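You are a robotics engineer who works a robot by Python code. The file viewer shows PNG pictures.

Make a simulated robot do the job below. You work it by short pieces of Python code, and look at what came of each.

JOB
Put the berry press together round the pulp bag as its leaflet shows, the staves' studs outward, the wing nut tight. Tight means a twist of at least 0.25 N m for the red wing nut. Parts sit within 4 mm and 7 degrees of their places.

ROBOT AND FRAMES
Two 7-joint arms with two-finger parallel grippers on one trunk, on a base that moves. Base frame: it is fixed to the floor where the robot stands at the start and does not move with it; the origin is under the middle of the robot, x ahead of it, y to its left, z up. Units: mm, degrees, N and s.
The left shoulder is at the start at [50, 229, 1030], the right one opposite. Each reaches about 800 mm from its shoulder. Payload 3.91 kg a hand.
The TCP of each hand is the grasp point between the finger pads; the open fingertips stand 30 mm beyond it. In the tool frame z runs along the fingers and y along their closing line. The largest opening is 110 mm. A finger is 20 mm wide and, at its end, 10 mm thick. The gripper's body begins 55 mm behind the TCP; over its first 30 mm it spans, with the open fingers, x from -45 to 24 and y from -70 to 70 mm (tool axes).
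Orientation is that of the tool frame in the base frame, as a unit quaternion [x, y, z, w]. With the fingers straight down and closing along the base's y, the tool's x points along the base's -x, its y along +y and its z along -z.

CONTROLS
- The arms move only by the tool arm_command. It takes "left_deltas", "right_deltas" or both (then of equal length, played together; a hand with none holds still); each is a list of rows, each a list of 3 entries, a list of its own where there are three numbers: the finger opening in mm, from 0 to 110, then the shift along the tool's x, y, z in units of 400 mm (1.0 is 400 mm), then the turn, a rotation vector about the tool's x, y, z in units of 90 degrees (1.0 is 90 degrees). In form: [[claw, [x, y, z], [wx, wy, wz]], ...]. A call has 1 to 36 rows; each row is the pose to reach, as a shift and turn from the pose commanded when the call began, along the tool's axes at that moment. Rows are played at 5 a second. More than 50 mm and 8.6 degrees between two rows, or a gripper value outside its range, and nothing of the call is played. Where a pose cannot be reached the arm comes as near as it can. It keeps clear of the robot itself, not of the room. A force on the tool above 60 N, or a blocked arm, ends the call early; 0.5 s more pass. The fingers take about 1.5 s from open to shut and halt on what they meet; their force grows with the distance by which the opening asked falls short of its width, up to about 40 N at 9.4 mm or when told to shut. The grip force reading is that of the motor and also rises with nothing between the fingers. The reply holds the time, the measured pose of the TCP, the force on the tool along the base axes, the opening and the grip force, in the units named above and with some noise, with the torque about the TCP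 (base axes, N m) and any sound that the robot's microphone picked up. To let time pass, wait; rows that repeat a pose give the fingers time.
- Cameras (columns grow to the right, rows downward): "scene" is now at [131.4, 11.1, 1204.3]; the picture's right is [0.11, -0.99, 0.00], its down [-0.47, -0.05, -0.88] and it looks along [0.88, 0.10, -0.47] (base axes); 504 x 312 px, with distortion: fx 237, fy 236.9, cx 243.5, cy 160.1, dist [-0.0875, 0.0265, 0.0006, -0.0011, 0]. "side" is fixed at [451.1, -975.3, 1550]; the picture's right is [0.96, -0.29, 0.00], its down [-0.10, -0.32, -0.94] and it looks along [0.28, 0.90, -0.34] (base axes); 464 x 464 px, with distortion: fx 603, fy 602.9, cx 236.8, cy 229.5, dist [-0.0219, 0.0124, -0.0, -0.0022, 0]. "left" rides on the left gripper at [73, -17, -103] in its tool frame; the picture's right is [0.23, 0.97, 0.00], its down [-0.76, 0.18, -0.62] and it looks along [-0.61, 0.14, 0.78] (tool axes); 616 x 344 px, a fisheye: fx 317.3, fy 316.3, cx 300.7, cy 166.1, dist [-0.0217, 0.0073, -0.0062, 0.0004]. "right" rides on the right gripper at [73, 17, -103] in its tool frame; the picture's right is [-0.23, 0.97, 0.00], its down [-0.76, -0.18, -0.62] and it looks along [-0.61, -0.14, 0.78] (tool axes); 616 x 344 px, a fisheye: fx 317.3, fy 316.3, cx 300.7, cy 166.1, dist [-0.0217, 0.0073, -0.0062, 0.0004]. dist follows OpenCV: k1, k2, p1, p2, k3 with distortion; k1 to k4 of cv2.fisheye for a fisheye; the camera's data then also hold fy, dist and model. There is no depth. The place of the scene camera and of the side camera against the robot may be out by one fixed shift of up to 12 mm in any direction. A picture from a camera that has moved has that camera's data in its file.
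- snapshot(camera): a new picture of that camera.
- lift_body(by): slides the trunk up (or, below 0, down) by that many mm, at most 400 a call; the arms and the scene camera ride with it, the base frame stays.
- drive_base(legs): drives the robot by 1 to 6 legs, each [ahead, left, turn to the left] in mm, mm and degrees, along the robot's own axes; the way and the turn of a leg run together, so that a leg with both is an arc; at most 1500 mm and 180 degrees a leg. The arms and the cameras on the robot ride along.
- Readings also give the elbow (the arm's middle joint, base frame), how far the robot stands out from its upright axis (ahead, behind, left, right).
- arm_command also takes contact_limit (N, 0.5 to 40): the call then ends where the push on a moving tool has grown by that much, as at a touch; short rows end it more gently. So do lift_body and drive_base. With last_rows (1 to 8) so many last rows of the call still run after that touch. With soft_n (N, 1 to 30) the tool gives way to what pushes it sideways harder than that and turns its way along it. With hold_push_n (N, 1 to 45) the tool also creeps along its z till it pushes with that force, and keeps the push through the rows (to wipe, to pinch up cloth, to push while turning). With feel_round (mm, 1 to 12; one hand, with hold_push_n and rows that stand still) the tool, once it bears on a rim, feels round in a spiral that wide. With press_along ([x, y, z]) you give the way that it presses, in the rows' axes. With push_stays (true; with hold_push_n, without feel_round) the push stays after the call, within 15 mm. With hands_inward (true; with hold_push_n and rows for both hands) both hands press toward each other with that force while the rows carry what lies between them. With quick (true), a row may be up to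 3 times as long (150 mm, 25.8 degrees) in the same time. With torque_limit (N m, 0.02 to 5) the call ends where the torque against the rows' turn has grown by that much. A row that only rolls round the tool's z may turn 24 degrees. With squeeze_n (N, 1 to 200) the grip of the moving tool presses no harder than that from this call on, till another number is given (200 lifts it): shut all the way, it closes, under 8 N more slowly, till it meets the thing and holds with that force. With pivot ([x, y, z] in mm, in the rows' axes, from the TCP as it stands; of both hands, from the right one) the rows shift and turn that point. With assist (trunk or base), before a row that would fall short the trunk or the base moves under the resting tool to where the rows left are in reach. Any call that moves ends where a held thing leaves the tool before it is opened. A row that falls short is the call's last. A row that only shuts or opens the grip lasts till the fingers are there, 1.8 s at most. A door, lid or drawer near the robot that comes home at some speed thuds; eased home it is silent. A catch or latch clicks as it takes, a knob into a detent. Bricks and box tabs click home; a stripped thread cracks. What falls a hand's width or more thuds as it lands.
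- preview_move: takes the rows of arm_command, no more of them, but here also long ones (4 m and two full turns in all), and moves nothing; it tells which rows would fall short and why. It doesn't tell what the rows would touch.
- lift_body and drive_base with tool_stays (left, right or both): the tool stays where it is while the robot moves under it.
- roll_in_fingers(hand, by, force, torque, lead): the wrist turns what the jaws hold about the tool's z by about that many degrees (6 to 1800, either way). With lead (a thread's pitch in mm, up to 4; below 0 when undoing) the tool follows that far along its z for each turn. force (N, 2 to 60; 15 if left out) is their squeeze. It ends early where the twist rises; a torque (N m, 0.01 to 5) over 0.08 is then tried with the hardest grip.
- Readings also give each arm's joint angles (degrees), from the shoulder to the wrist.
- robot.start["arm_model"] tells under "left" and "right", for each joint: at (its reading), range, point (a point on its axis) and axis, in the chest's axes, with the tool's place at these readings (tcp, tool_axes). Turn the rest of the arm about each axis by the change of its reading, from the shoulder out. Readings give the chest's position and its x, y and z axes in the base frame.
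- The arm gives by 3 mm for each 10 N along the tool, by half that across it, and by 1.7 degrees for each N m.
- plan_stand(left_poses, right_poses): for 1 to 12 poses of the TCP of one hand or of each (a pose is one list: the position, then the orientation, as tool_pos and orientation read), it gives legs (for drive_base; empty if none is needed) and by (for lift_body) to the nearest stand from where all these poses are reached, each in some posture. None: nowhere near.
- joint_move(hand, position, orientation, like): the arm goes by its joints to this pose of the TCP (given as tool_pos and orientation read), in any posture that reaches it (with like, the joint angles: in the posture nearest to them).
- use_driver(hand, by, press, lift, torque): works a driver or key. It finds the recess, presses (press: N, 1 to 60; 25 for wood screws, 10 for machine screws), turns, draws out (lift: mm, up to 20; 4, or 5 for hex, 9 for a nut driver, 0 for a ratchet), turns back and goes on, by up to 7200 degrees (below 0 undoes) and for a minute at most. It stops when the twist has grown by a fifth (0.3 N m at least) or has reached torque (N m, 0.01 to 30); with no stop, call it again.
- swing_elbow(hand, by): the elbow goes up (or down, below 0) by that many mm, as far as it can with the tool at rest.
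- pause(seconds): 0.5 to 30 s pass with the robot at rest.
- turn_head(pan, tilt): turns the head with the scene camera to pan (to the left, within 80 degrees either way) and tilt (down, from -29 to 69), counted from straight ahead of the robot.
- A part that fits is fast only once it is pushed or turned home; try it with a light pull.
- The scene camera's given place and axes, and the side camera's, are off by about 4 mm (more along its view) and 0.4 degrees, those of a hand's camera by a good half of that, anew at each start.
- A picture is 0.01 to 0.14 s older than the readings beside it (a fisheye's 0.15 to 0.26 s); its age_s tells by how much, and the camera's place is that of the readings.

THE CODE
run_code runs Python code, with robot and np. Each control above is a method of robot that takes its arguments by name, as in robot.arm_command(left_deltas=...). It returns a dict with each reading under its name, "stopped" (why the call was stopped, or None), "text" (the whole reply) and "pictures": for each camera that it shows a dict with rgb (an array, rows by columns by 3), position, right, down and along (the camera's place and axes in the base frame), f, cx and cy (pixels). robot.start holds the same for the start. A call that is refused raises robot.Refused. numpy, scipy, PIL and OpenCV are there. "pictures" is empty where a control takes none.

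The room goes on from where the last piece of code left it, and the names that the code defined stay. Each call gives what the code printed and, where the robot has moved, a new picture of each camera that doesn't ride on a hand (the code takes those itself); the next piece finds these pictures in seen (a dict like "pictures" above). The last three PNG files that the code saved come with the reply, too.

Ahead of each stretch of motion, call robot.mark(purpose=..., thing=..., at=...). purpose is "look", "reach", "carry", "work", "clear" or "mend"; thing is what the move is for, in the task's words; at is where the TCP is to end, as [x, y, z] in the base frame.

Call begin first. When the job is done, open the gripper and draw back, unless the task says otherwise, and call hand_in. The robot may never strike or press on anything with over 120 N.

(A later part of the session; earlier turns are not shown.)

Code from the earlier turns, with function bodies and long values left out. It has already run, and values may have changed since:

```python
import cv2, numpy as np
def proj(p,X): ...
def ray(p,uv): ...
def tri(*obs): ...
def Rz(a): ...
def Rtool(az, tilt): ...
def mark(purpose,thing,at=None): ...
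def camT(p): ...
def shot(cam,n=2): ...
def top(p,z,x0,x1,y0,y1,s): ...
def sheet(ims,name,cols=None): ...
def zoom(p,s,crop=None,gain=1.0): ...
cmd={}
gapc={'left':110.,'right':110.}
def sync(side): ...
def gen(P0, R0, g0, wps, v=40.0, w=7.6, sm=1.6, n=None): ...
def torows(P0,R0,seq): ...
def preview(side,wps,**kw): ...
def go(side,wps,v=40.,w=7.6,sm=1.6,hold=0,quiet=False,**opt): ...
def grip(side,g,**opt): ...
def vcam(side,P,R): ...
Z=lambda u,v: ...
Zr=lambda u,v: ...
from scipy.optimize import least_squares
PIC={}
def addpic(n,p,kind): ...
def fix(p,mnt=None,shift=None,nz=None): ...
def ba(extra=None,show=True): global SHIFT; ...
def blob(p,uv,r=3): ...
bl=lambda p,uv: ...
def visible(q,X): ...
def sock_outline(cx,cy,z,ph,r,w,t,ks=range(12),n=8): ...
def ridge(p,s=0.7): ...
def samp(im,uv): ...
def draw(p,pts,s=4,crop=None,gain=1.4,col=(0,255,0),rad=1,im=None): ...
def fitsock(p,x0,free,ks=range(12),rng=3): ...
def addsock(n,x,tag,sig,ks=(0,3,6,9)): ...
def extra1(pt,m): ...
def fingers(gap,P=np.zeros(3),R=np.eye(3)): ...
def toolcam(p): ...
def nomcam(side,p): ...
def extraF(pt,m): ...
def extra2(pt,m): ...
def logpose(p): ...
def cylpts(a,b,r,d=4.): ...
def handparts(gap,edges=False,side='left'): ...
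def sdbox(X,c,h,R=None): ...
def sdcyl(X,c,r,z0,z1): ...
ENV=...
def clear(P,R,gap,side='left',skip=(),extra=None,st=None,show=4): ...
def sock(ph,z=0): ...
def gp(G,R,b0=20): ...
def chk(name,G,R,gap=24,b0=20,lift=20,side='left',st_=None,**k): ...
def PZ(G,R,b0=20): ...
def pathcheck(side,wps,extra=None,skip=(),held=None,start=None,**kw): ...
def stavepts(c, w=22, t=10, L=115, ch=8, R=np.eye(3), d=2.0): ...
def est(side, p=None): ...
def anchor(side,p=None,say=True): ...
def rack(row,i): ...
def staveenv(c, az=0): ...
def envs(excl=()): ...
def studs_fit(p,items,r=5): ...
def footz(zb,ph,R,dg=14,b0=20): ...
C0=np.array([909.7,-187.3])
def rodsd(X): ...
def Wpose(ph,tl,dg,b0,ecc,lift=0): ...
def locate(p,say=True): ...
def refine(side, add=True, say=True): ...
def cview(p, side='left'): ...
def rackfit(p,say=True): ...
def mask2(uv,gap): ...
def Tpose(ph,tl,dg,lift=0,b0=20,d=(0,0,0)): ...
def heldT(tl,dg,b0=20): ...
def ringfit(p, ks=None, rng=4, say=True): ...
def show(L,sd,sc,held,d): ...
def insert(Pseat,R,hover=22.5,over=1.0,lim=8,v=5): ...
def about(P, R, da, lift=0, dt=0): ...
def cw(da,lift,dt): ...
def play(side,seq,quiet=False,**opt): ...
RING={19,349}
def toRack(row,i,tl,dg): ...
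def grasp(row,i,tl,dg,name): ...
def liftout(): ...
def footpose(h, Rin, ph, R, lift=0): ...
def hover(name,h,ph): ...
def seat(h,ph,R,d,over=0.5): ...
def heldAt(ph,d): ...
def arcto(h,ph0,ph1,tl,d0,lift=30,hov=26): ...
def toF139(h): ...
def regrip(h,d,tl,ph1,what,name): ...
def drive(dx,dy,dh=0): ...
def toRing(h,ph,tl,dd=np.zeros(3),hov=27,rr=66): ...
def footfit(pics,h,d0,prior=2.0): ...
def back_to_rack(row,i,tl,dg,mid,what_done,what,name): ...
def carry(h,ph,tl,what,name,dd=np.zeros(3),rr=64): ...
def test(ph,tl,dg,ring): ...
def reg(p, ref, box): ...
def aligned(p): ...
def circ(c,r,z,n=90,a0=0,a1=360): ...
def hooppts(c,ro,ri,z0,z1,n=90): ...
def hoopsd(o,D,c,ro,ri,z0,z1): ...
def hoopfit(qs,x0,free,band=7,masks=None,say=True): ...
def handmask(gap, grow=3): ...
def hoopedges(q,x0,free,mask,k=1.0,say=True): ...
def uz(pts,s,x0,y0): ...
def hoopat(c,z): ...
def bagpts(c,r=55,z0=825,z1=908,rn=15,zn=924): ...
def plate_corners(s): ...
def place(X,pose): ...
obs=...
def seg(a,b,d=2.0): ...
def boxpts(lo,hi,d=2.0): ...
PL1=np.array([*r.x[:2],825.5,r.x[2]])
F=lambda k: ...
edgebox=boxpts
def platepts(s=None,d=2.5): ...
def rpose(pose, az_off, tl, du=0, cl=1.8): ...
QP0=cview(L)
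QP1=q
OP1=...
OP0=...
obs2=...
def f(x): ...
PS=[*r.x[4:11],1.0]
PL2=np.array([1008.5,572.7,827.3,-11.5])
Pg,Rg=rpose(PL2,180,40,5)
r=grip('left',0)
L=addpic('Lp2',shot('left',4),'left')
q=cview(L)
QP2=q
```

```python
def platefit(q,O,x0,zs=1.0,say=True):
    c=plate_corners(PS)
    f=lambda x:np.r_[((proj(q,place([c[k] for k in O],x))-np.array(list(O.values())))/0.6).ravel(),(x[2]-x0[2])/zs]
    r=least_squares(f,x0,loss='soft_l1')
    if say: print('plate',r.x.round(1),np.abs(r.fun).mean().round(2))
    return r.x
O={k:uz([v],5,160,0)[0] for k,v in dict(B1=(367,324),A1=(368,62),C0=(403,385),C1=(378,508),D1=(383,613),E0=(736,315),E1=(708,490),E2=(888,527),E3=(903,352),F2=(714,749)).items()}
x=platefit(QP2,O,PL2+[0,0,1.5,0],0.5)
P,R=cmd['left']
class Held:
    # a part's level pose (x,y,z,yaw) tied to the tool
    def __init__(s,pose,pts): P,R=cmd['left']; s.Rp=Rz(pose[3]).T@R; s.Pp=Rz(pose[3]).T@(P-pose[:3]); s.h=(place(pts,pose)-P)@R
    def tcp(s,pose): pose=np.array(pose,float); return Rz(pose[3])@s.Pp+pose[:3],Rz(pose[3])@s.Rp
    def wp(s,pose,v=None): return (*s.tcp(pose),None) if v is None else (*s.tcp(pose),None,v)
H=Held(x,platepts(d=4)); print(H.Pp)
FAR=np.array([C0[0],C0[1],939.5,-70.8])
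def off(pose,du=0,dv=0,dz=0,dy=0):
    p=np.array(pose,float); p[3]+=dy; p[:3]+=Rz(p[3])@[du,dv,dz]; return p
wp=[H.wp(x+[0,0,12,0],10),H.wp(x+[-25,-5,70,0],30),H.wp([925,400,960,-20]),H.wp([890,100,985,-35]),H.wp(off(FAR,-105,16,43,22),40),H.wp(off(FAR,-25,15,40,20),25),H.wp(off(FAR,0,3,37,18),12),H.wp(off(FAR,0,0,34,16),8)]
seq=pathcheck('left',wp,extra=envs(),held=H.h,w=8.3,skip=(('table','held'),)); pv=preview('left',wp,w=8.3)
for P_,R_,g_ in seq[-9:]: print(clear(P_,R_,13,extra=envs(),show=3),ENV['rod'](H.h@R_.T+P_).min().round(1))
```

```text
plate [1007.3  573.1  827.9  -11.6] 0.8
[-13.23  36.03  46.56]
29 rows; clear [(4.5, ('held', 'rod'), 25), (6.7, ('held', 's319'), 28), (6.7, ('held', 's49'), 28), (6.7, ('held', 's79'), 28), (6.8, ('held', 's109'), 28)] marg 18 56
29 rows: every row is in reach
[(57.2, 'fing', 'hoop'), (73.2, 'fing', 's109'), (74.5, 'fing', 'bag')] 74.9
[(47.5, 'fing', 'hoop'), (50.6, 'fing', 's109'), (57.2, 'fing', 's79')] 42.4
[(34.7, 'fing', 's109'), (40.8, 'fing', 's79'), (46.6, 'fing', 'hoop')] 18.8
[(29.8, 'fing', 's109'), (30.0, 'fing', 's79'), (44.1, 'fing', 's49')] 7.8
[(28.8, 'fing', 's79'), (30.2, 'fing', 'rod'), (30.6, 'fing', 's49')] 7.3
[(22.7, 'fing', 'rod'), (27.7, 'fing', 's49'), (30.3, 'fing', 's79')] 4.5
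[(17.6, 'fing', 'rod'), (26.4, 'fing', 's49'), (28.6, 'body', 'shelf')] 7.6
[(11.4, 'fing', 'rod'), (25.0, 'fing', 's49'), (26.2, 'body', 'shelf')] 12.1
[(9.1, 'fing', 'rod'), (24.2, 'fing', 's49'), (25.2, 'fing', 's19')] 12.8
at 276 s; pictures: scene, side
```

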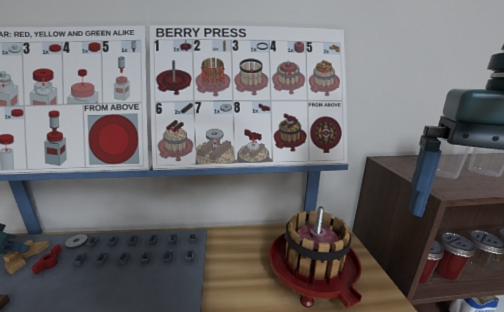

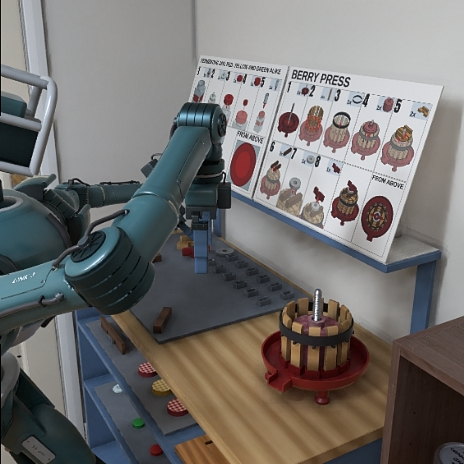

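```python
wp=[H.wp(x+[0,0,12,0],10),H.wp(x+[-25,-5,70,0],30),H.wp([925,400,960,-20]),H.wp([892,100,987,-35]),H.wp(off(FAR,-105,21,45,22),40),H.wp(off(FAR,-18,20,42,20),25),H.wp(off(FAR,0,6,38,18),12),H.wp(off(FAR,0,0,35,16),8)]
seq=pathcheck('left',wp,extra=envs(),held=H.h,w=8.3,skip=(('table','held'),)); print(min(ENV['rod'](H.h@R_.T+P_).min() for P_,R_,g_ in seq),min(clear(P_,R_,13,show=1,skip=('rod','table'))[0] for P_,R_,g_ in seq))
mark('carry','half plate',H.tcp(FAR)[0])
r=go('left',wp,w=8.3,hold=1); refine('left')
def look(name,X,crs=(262,275,372,380),crc=(278,185,368,280),crl=(130,0,490,230)):
    L=addpic('L'+name,shot('left',4),'left'); addpic('sd'+name,shot('side',4),'side'); addpic('sc'+name,shot('scene',4),'scene'); q=cview(L); QQ[name]=q
    RP=np.concatenate([cylpts([*C0[:2],1016.8],[*C0[:2],1016.9],4.7,1.5),cylpts([*C0[:2],1009],[*C0[:2],1009.1],8,2),circ(C0,18,954.5,40)]+[place(edgebox((-11,-5,959.9),(11,5,960),3),np.r_[sock(a+.2)[:2],0,a+90.2]) for a in RING])
    im=draw(q,X,4,crl,1.5); sheet([draw(q,RP,4,crl,col=(255,0,255),im=im)],'a.png'); ims=[]
    for k,s,cr in (('sd',8,crs),('sc',9,crc)):
        p=fix(PIC[k+name]); im=draw(p,X,s,cr,1.4); ims.append(draw(p,RP[::2],s,cr,col=(255,0,255),im=im))
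    sheet(ims,'b.png'); return q
QQ={}; P,R=cmd['left']; q=look('p3',H.h@R.T+P)
```

```text
29 rows; clear [(7.6, ('held', 's109'), 28), (7.6, ('held', 's19'), 28), (7.6, ('held', 's319'), 28), (7.6, ('held', 's349'), 28), (7.6, ('held', 's49'), 28)] marg 18 56
10.224932471763651 (24.6, 'body', 'shelf')
left t 282.0 P [ 931.3 -157.1 1017.5] az,tilt,roll (125.6, 39.8, -0.1) F [-0.4 -0.9 -0.7] M [ 0.   -0.03  0.01] gap 12.9 gf 39.8 q [ 103   34 -102   87   79  -52   36] elb [ 794.  235. 1182.] cz 1127.0 stop None
    ["left joints allow a turn about the tool's z of: [200.0, -140.0]"]
    err [-0.2 -1.4 -3.6] [0.24 0.19 0.15] rows 30
   refine [-0.2 -0.7 -2.4] [ 0.18  0.03 -0.  ] resid [-0.4 -0.7 -0.6]
at 282 s; pictures: scene, side, a.png, b.png
```

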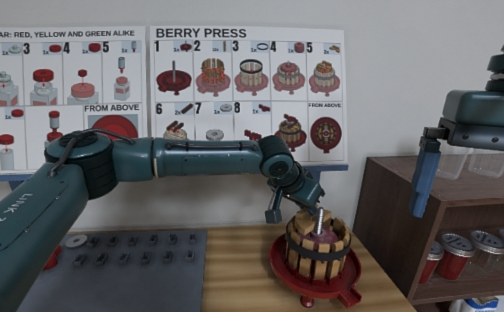

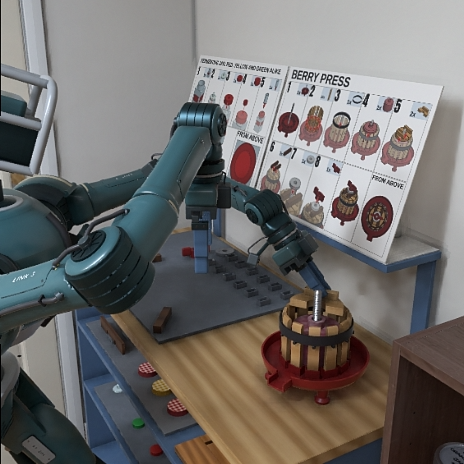

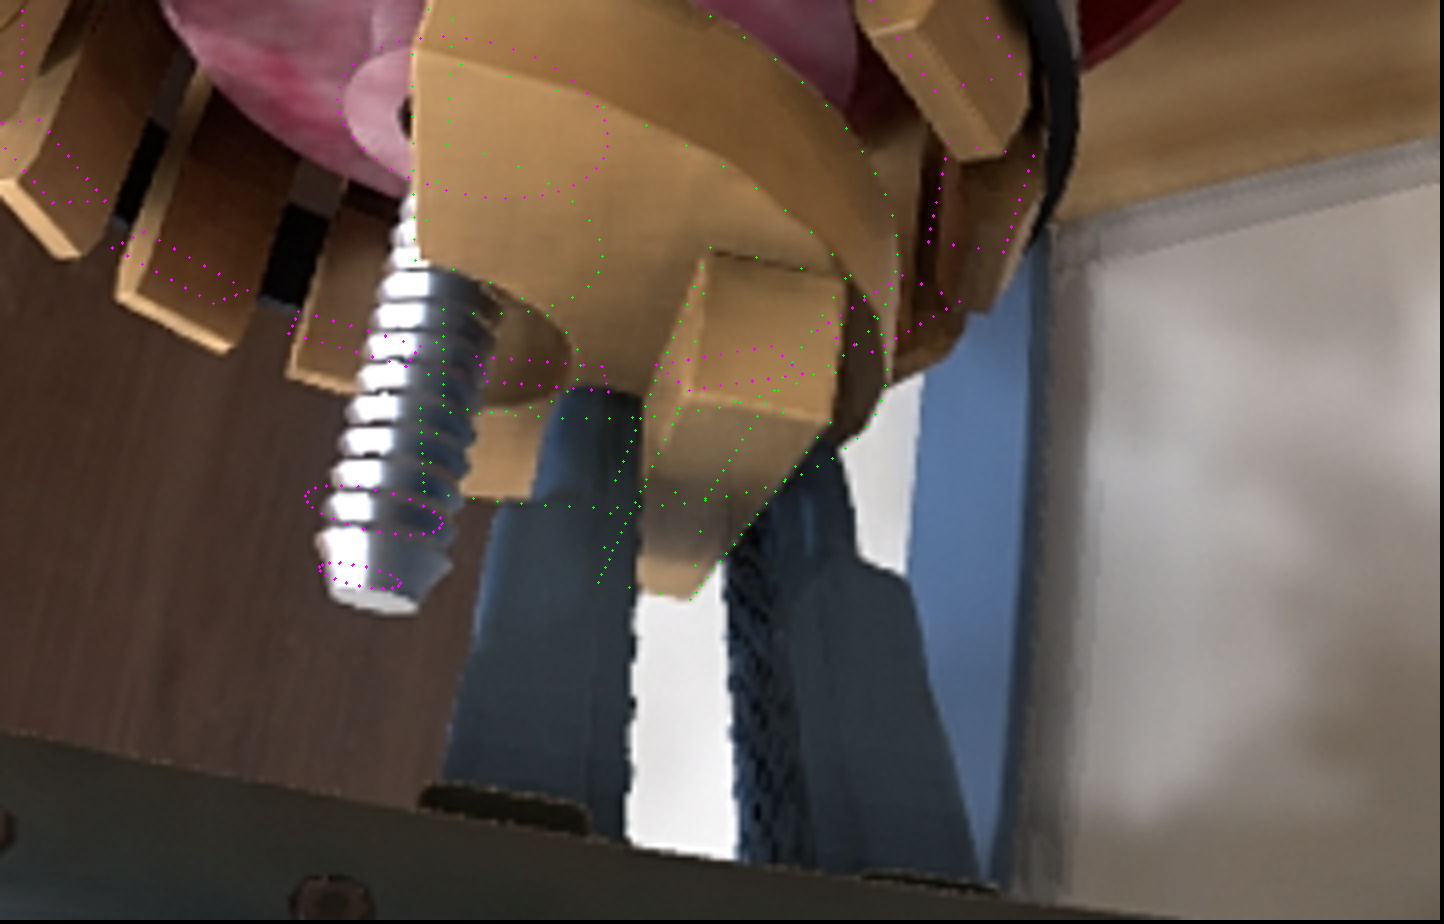

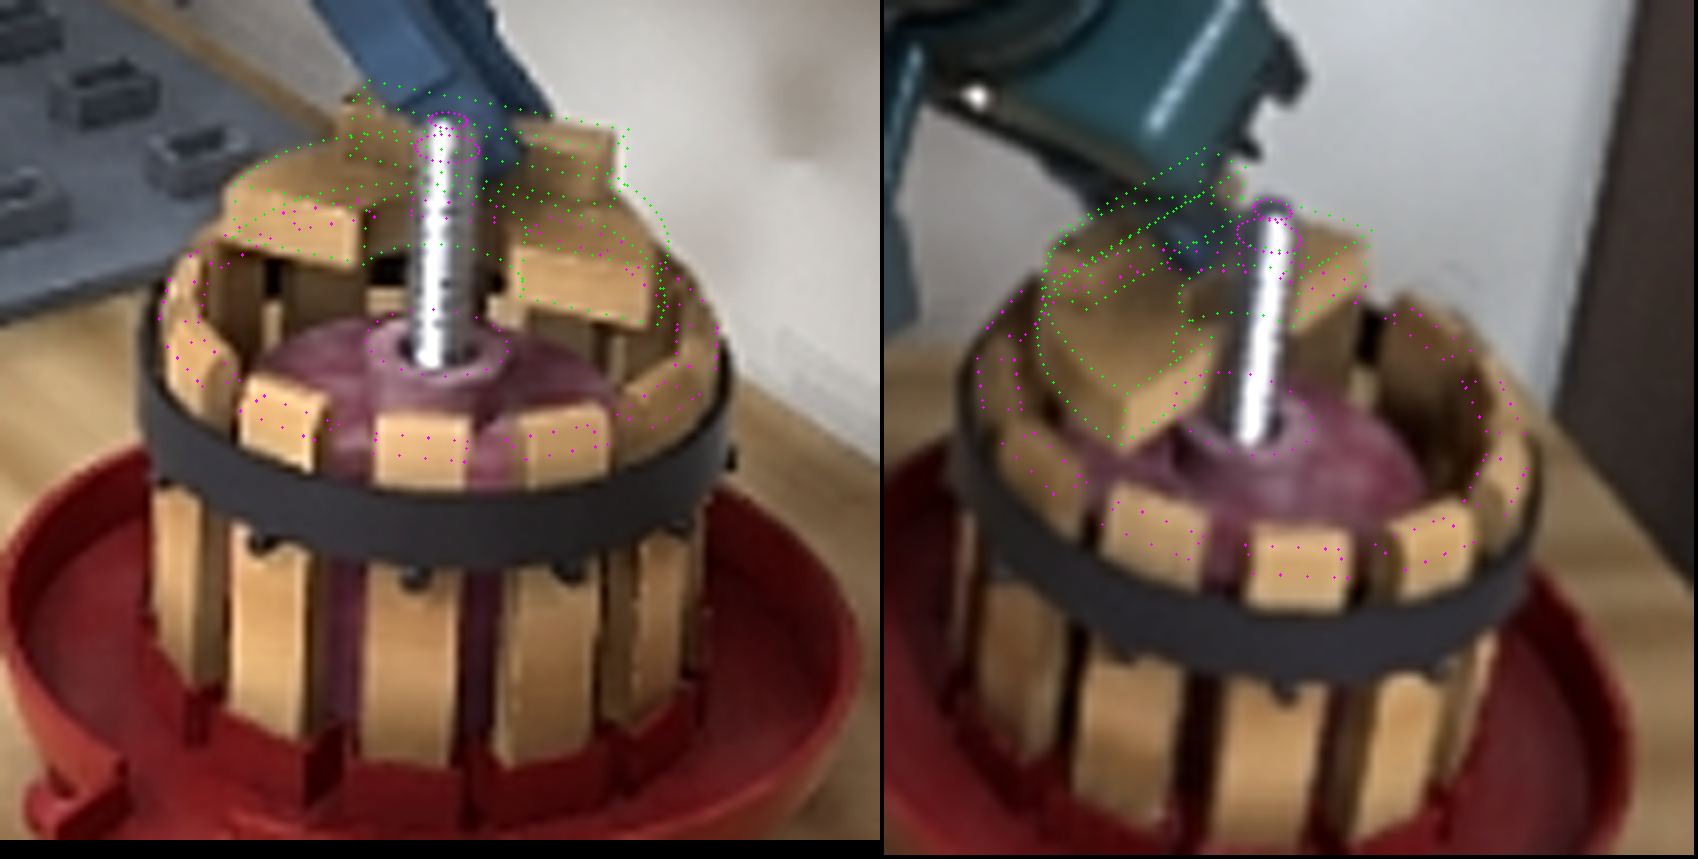

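```python
qs=fix(PIC['sdp3']); qc=fix(PIC['scp3']); c=plate_corners(PS)
OS={k:uz([v],8,262,275)[0] for k,v in dict(A0=(222,240),D1=(646,275),D0=(643,326),B1=(357,212),B0=(356,265),C1=(510,247),C0=(509,300)).items()}
OC={k:uz([(v[0]-884,v[1])],9,278,185)[0] for k,v in dict(A0=(1122,448),A1=(1123,398),D1=(1367,237),D0=(1361,283)).items()}
f=lambda x:np.r_[(proj(qs,place([c[k] for k in OS],x))-np.array(list(OS.values()))).ravel(),(proj(qc,place([c[k] for k in OC],x))-np.array(list(OC.values()))).ravel()]
P,R=cmd['left']; Rp=R@H.Rp.T; now=np.r_[P-Rp@H.Pp,np.degrees(np.arctan2(Rp[1,0],Rp[0,0]))]
r=least_squares(f,now); print(now.round(1),r.x.round(1),r.fun.round(1))
# hand camera: rod tip
print(tri((QQ['p3'],uz([(373,600)],4,130,0)[0]),(qs,proj(qs,np.array([[*C0[:2],1017]]))[0])))
D=ray(QQ['p3'],uz([(373,600)],4,130,0))[0]; v=np.r_[C0[:2],1017]-QQ['p3']['position']; print('hand true-cmd',(v-(v@D)*D).round(1))
```

```text
[ 909.5 -187.8  972.   -54.8] [ 907.1 -186.5  971.3  -55.2] [ 0.1 -0.1  0.4 -0.4  0.3  0.1 -0.2  0.  -0.4  0.1  0.3 -0.4  0.  -0.2 -0.6  0.5  0.   0.3  0.4  0.   0.2  0.2]
(array([ 910.9 , -186.67, 1017.94]), [3.3, 0.74])
hand true-cmd [-2.1 -0.6 -2.2]
at 282 s; pictures: none, as the robot has not moved
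```

```python
FT=FAR+[1.8,-0.6,0,0]
wp=[H.wp(off(FT,0,0,31,14),4),H.wp(off(FT,0,0,16,2),5),H.wp(off(FT,0,0,11,0),5),H.wp(off(FT,0,0,-2.0,0),4)]
seq=pathcheck('left',wp,extra=envs(),w=3.5,sm=0.8); print([clear(P_,R_,13,show=1,skip=('rod','bag','hoop'))[0][0] for P_,R_,g_ in seq])
r=go('left',wp,w=3.5,sm=0.8,contact_limit=5)
P,R=cmd['left']; q=look('p4',H.h@R.T+P)
```

```text
10 rows; clear [(5.8, ('fing', 's49'), 9), (7.6, ('fing', 's19'), 9), (8.1, ('fing', 's349'), 9), (9.3, ('fing', 'rod'), 3), (9.9, ('body', 'shelf'), 5)] marg 57 58
[23.0, 18.6, 15.6, 13.2, 10.8, 9.9, 10.5, 11.5, 12.5, 13.1]
left t 284.3 P [ 941.3 -165.2  986.1] az,tilt,roll (109.7, 40.1, -0.0) F [ 0.3 -0.9  0.9] M [-0.01  0.    0.02] gap 12.9 gf 40.6 q [ 95  34 -97  79  91 -46   6] elb [ 801.  232. 1146.] cz 1127.0 stop None
    ["left joints allow a turn about the tool's z of: [170.0, -170.0]"]
    err [ 0.1 -1.7  2. ] [-0.07 -0.05  0.23] rows 10
at 284 s; pictures: scene, side, a.png, b.png
```

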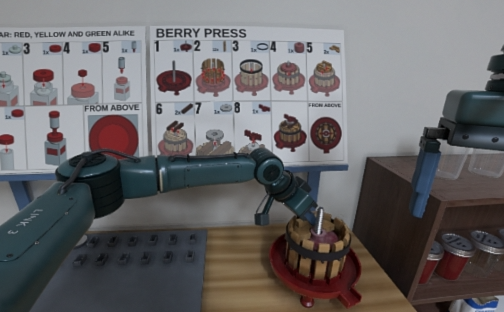

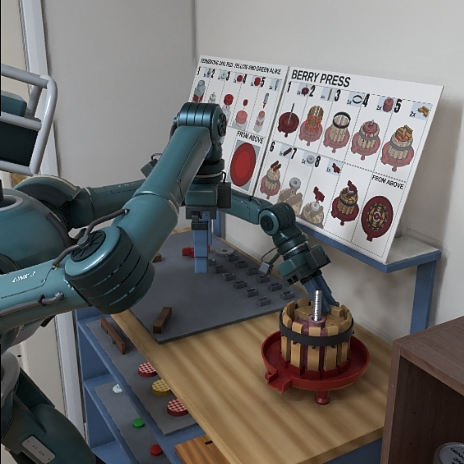

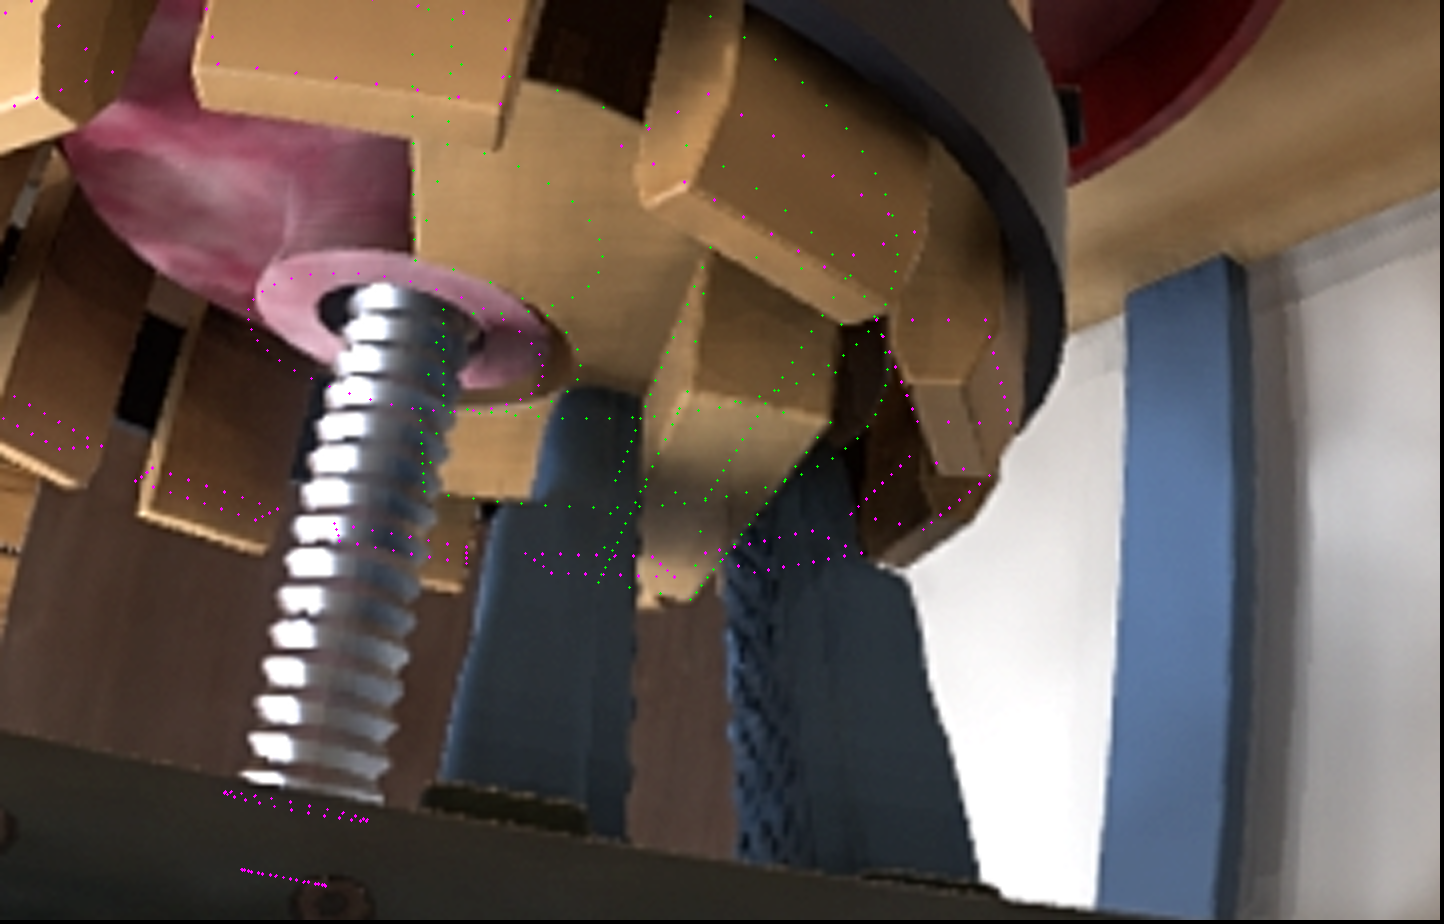

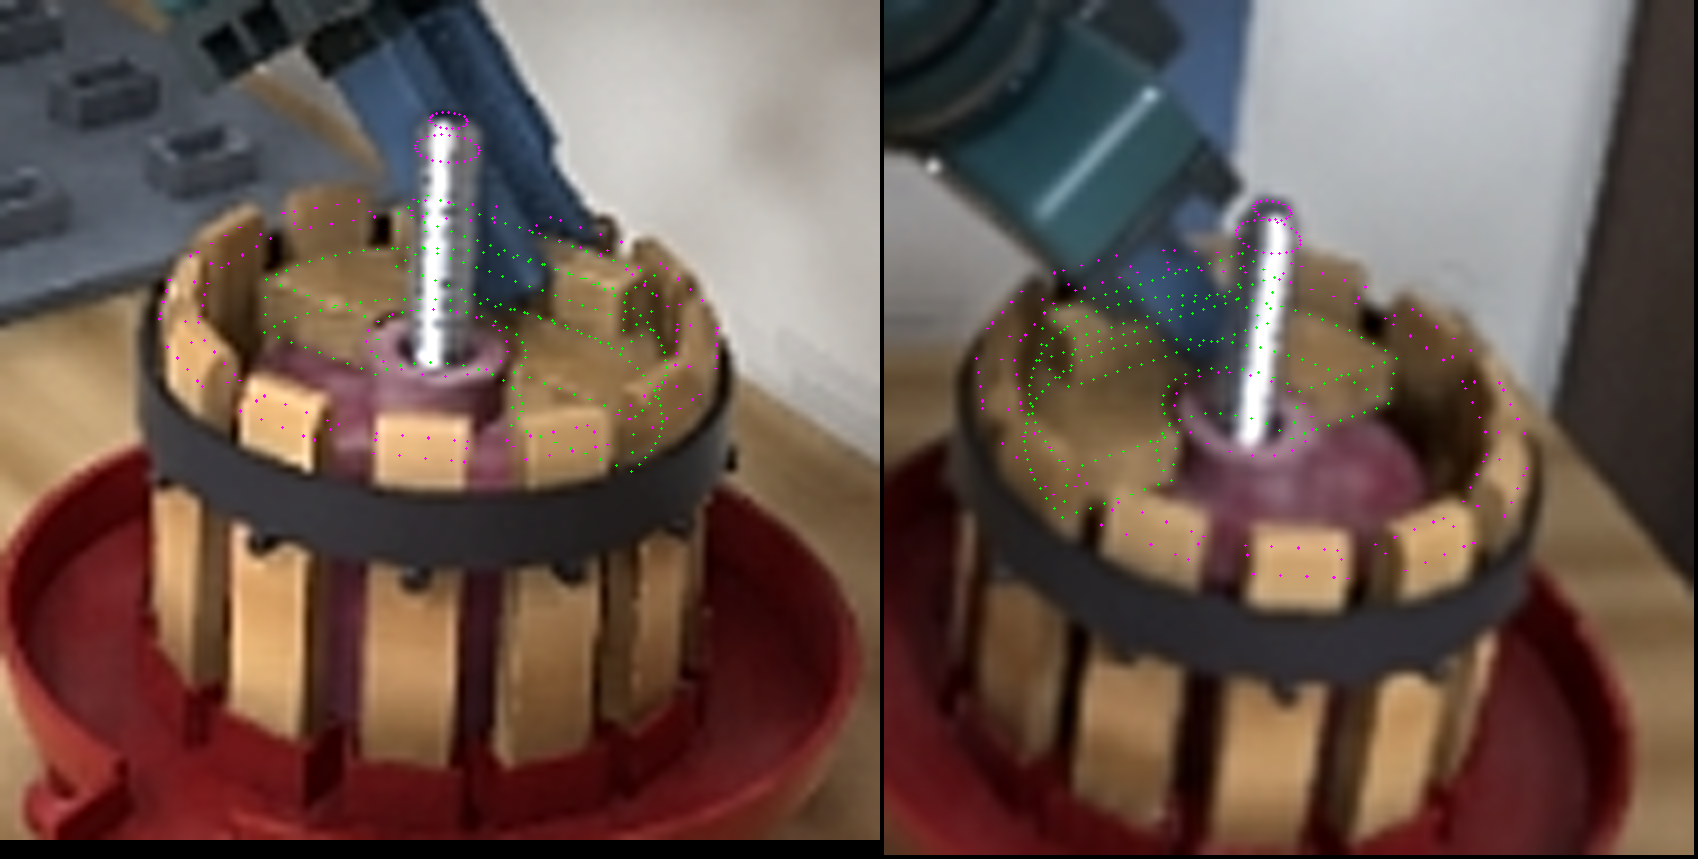

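```python
P,R=cmd['left']; PL1[2]=827; Pg,Rg=rpose(PL1,0,0,0)
wp=[(P-24*R[:,2],R,20,12),(P-50*R[:,2]+[-6,8,-2],R,22,25),([880,20,1030],Rtool(113,30),26),([825,380,1000],Rtool(120,10),28),(Pg+[0,-6,65],Rg,28)]
g0=gapc['left']; gapc['left']=19.5
seq=pathcheck('left',wp,extra=envs(),w=8.3,skip=('bag',)); pv=preview('left',wp,w=8.3); gapc['left']=g0
assert 'every row' in pv['text']; assert min(clear(P_,R_,g_,show=1,skip=('rod','bag','hoop'))[0][0] for P_,R_,g_ in seq)>8
mark('clear','half plate',wp[1][0]); r=grip('left',19.5,quiet=True)
mark('reach','second half plate',Pg)
r=go('left',wp,w=8.3,hold=1); refine('left'); assert not r['stopped']
L=addpic('Lq1',shot('left',4),'left'); q=cview(L); QQ['q1']=q; addpic('scq1',shot('scene',4),'scene'); addpic('sdq1',shot('side',4),'side')
sheet([draw(q,place(platepts(),PL1),2.5,None,1.4)],'a.png')
X=place(platepts(d=4),FAR)
sheet([draw(fix(PIC['sdq1']),X,8,(262,275,372,380),1.4),draw(fix(PIC['scq1']),X,9,(278,185,368,280),1.4)],'b.png')
```

```text
25 rows; clear [(2.6, ('fing', 's19'), 0), (4.0, ('fing', 'rod'), 0), (6.7, ('fing', 's49'), 0), (8.5, ('fing', 's349'), 0), (13.1, ('body', 'shelf'), 0)] marg 24 32
25 rows: every row is in reach
left t 290.4 P [791.7 640.9 939.1] az,tilt,roll (123.2, 0.2, -0.1) F [ 0.7 -0.3  0. ] M [-0.01  0.02  0.  ] gap 26.8 gf 0.0 q [100 120 -92  74  83 -95 -73] elb [ 511.  538. 1104.] cz 1128.3 stop None
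    ["left joints allow a turn about the tool's z of: [100.0, -250.0]"]
    err [-0.3 -1.7  0. ] [0.13 0.19 0.13] rows 26
   refine [-0.2 -0.5  0.2] [0.02 0.04 0.03] resid [-0.2 -1.2  0.2]
at 290 s; pictures: scene, side, a.png, b.png
```

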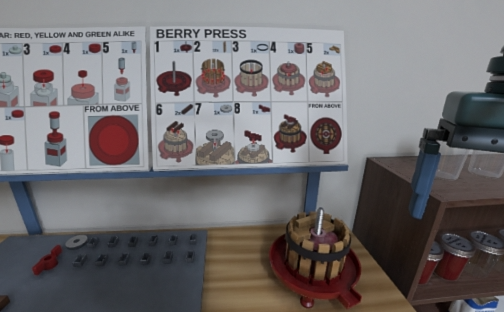

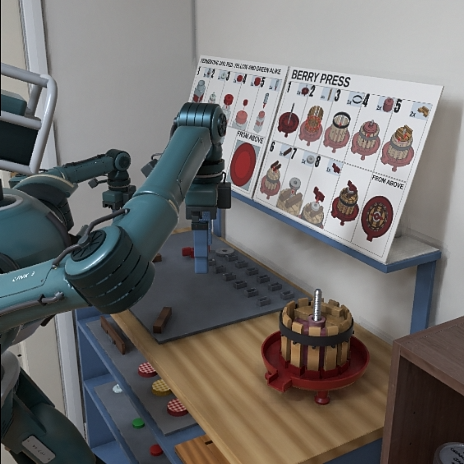

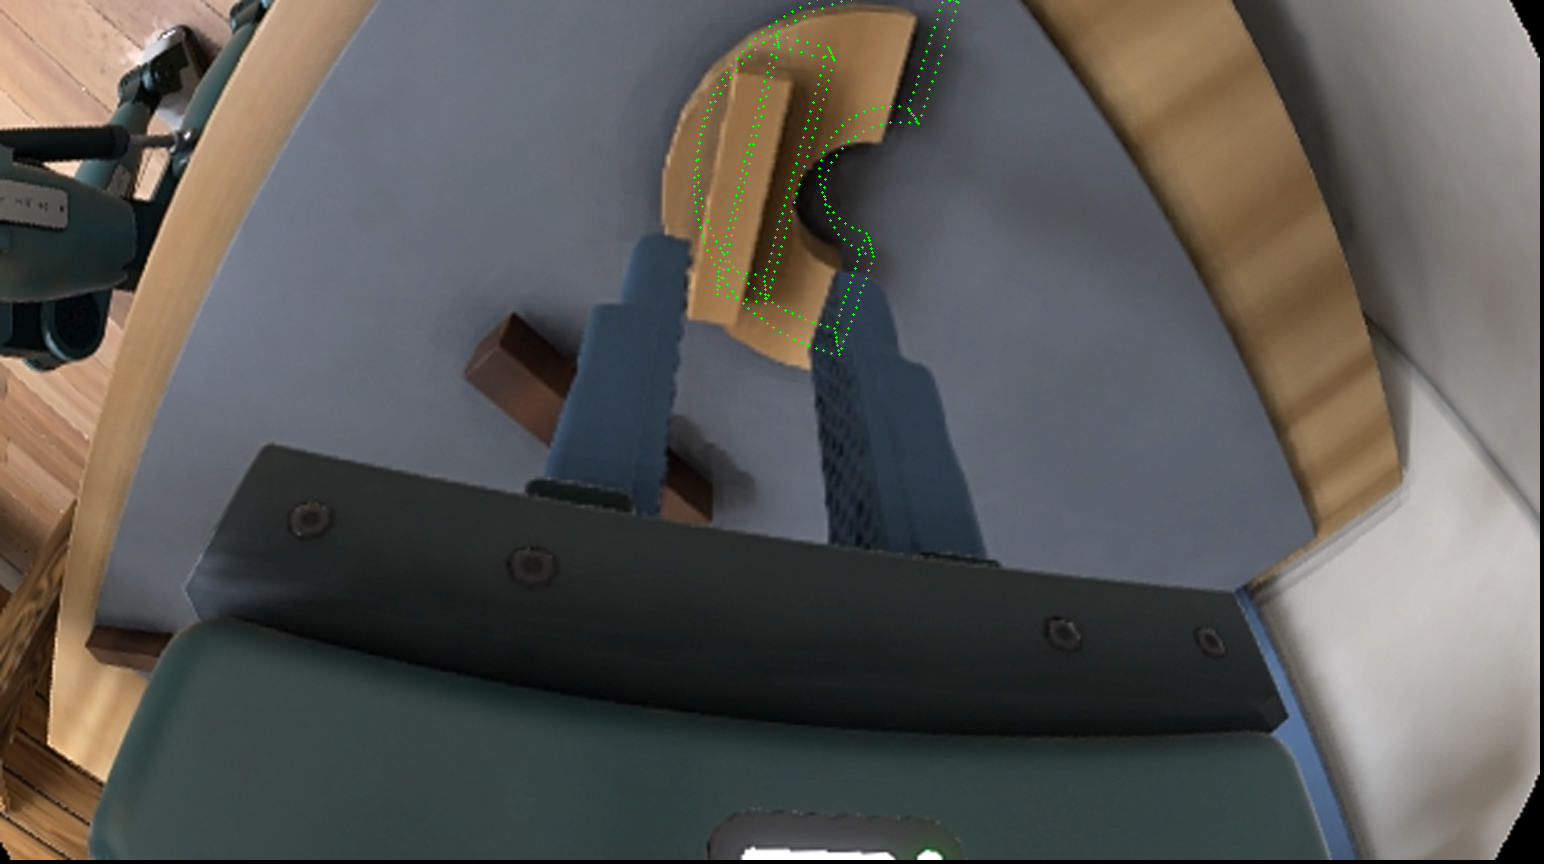

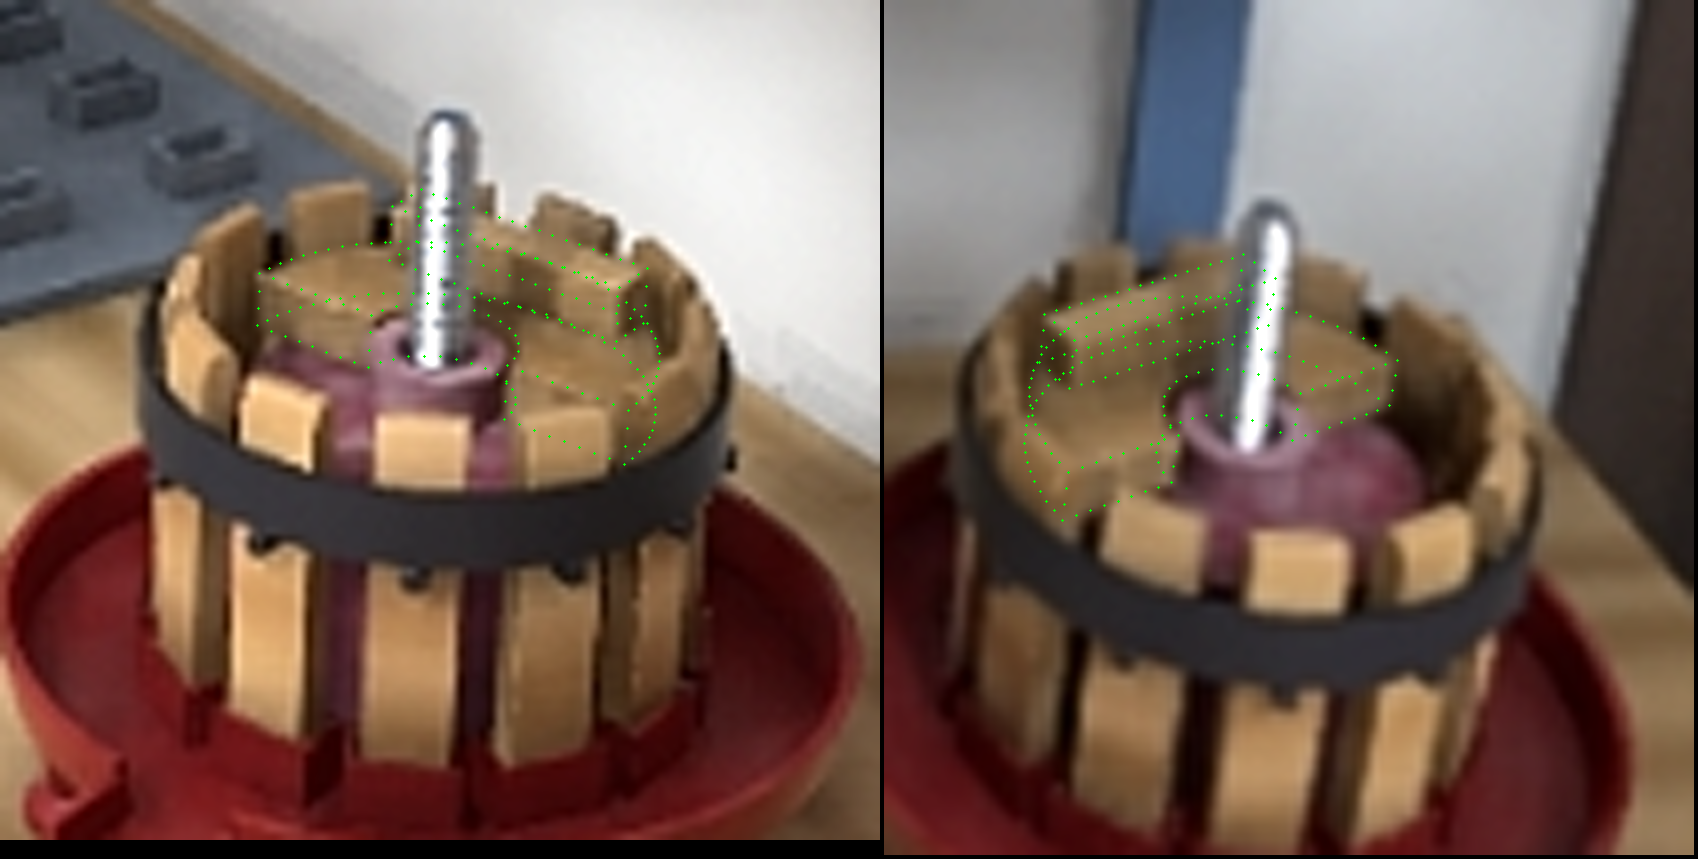

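```python
O={k:uz([v],2.5,0,0)[0] for k,v in dict(D1=(916,16),C1=(880,142),F1=(792,82),F2=(738,72),E2=(688,318)).items()}
x=platefit(QQ['q1'],O,np.array([815,655,827,121.]),1.0)
sheet([draw(QQ['q1'],place(platepts(d=4),x),7,(255,0,380,155),1.5),zoom(QQ['q1'],7,(175,115,300,220),2.0)],'a.png')
```

```text
plate [820.2 658.5 827.3 124.8] 0.85
at 290 s; pictures: a.png
```

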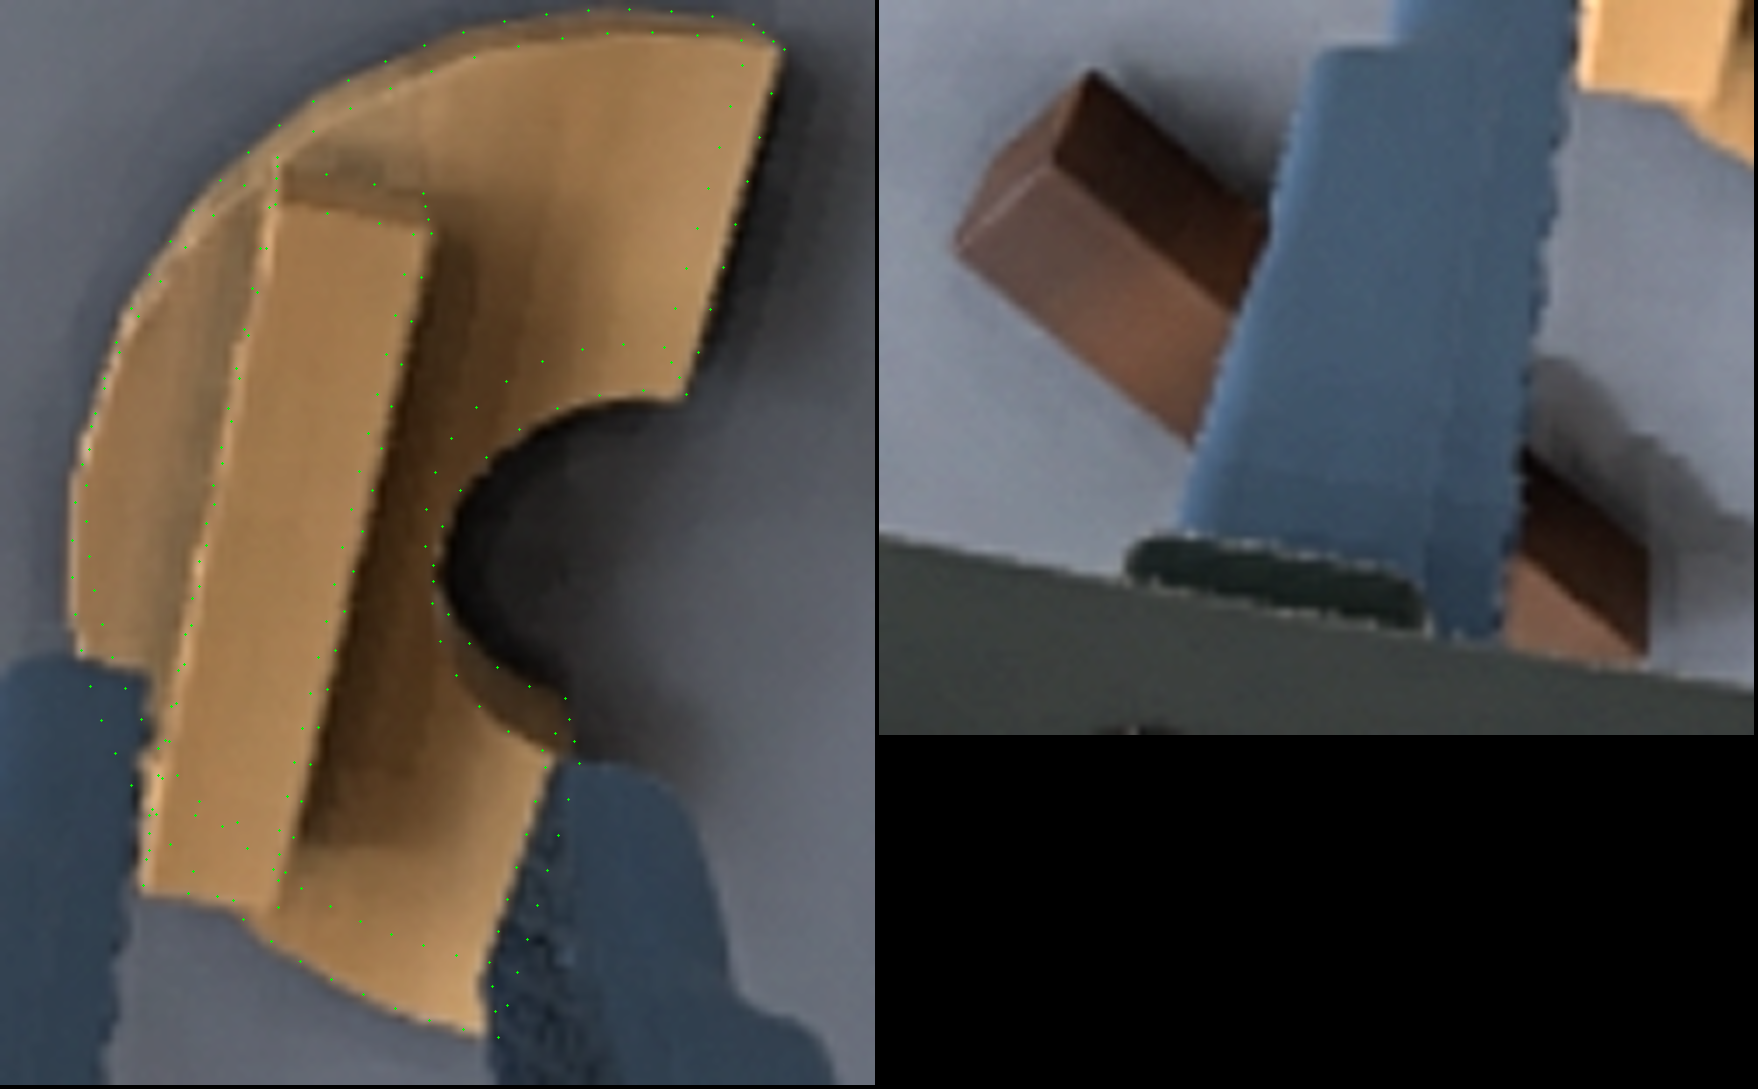

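```python
PL1=x.copy(); Pg,Rg=rpose(PL1,0,0,0,cl=3.5)
mark('reach','second half plate',Pg)
r=go('left',[(Pg+[0,0,26],Rg,26,22),(Pg,Rg,24,10)],hold=1); refine('left')
r=grip('left',0)
L=addpic('Lq2',shot('left',4),'left'); q=cview(L); QQ['q2']=q
sheet([draw(q,place(platepts(),PL1),5,(200,0,460,220),1.6)],'a.png')
```

```text
left t 291.8 P [790.9 636.8 877.2] az,tilt,roll (124.8, 0.1, 0.1) F [-0.1  0.8  1.1] M [-0.04  0.03 -0.02] gap 24.2 gf 0.0 q [ 102  121 -104   74   85  -85  -71] elb [ 508.  535. 1094.] cz 1128.4 stop None
    ["left joints allow a turn about the tool's z of: [100.0, -240.0]"]
    err [ 0.6 -0.9  1.1] [ 0.09 -0.06 -0.01] rows 7
   refine [ 0.  -0.2  0.2] [ 0.01 -0.    0.  ] resid [ 0.2 -1.   0.6]
left t 292.6 P [790.8 636.6 877.3] az,tilt,roll (124.8, 0.1, -0.0) F [ 0.5 -1.   2.3] M [-0.07  0.04 -0.01] gap 12.8 gf 40.0 q [ 102  121 -104   74   85  -85  -71] elb [ 508.  535. 1094.] cz 1128.3 stop None
    ["left joints allow a turn about the tool's z of: [100.0, -240.0]"]
at 293 s; pictures: scene, side, a.png
```

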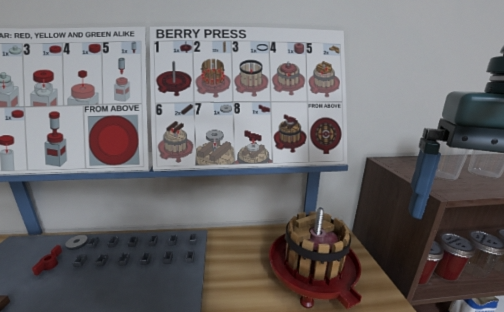

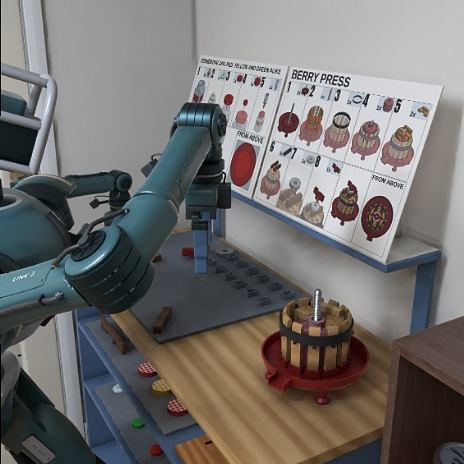

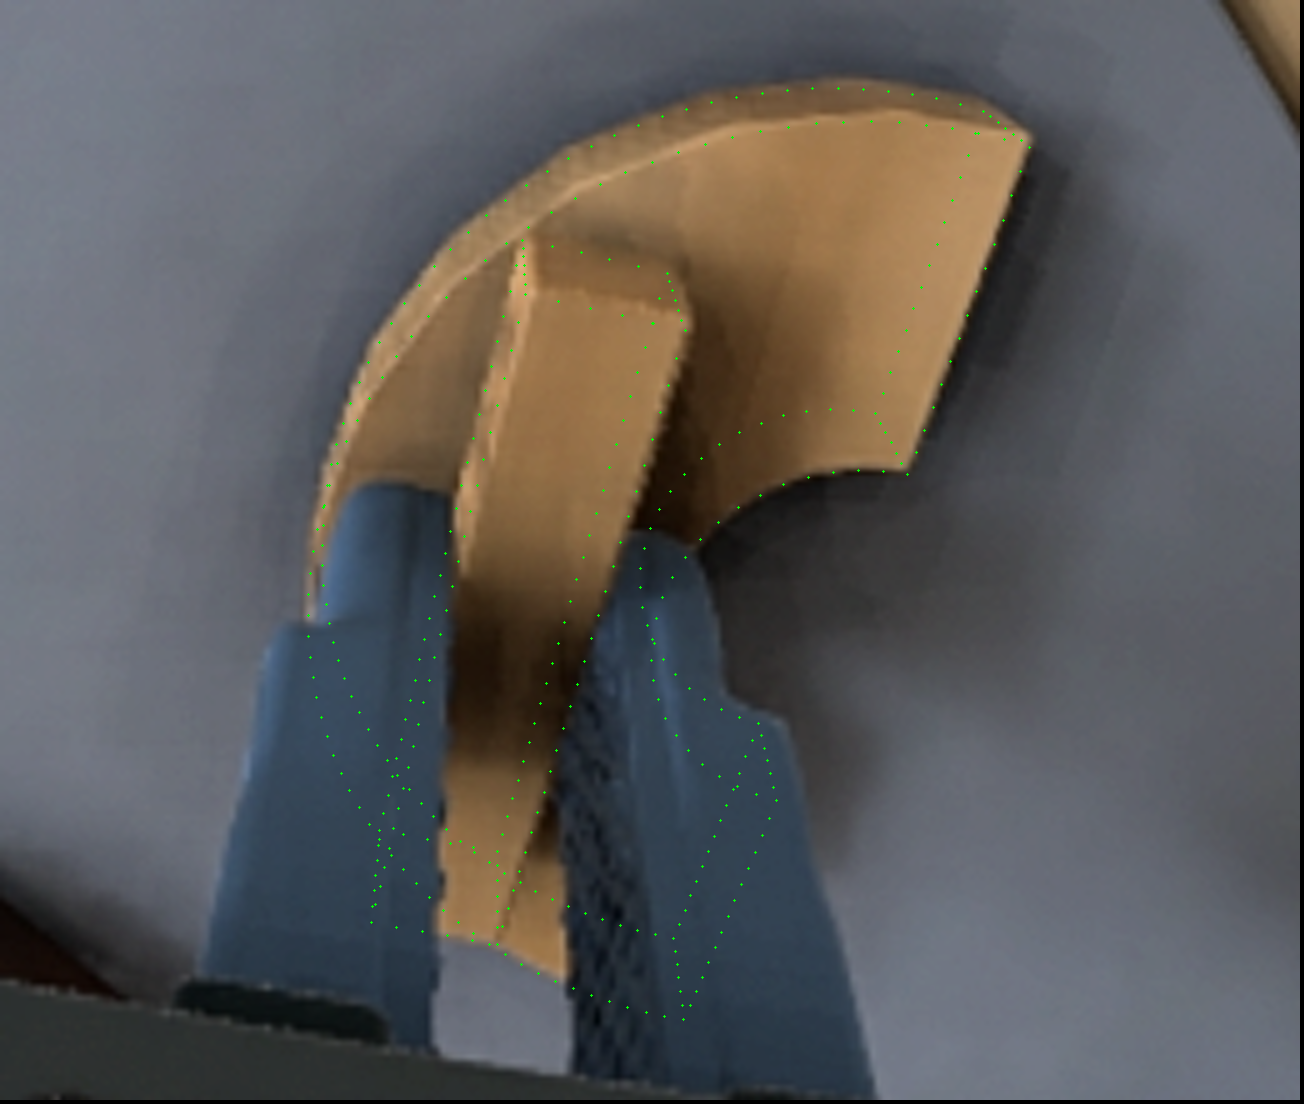

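```python
O={k:uz([v],5,200,0)[0] for k,v in dict(D1=(1031,135),C1=(908,469),F1=(691,318),F2=(535,292),E1=(497,944),F3=(525,233)).items()}
x=platefit(QQ['q2'],O,PL1,1.0); H=Held(x,platepts(d=4)); print(H.Pp)
NEAR=np.array([C0[0],C0[1],939.5,109.2])
wp=[H.wp(x+[0,0,12,0],10),H.wp(x+[3,-25,75,0],30),H.wp([840,380,965,119]),H.wp([850,80,992,112]),H.wp(off(NEAR,95,24,48,0),40),H.wp(off(NEAR,15,20,44,0),25),H.wp(off(NEAR,0,6,40,0),12),H.wp(off(NEAR,0,0.7,36,0),8)]
seq=pathcheck('left',wp,extra=envs(),held=H.h,w=8.3,skip=(('table','held'),)); pv=preview('left',wp,w=8.3); assert 'every row' in pv['text']
m=min(ENV['rod'](H.h@R_.T+P_).min() for P_,R_,g_ in seq); print(m); assert m>8
mark('carry','second half plate',H.tcp(NEAR)[0])
r=go('left',wp,w=8.3,hold=1); refine('left')
P,R=cmd['left']; q=look('q3',H.h@R.T+P,crl=(200,0,560,230))
```

```text
plate [819.8 659.2 827.6 124.8] 0.95
[-1.01 36.67 48.66]
30 rows; clear [(8.2, ('held', 's169'), 29), (8.2, ('held', 's199'), 29), (8.2, ('held', 's229'), 29), (8.3, ('held', 's139'), 29), (8.3, ('held', 's259'), 29)] marg 22 24
30 rows: every row is in reach
11.227447716376421
left t 298.9 P [ 874.7 -201.1 1025.1] az,tilt,roll (109.1, 0.0, 0.0) F [-0.4 -0.7 -0.7] M [ 0.02  0.03 -0.03] gap 12.8 gf 40.2 q [ 97   3 -84  43  91 -99  -1] elb [ 759.   74. 1168.] cz 1127.3 stop None
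    ["left joints allow a turn about the tool's z of: [170.0, -170.0]"]
    err [-0.1 -0.6  0.9] [-0.01  0.   -0.08] rows 31
   refine [-0.4 -0.2  0.5] [-0.03  0.   -0.02] resid [-0.5 -1.1  0.8]
at 299 s; pictures: scene, side, a.png, b.png
```

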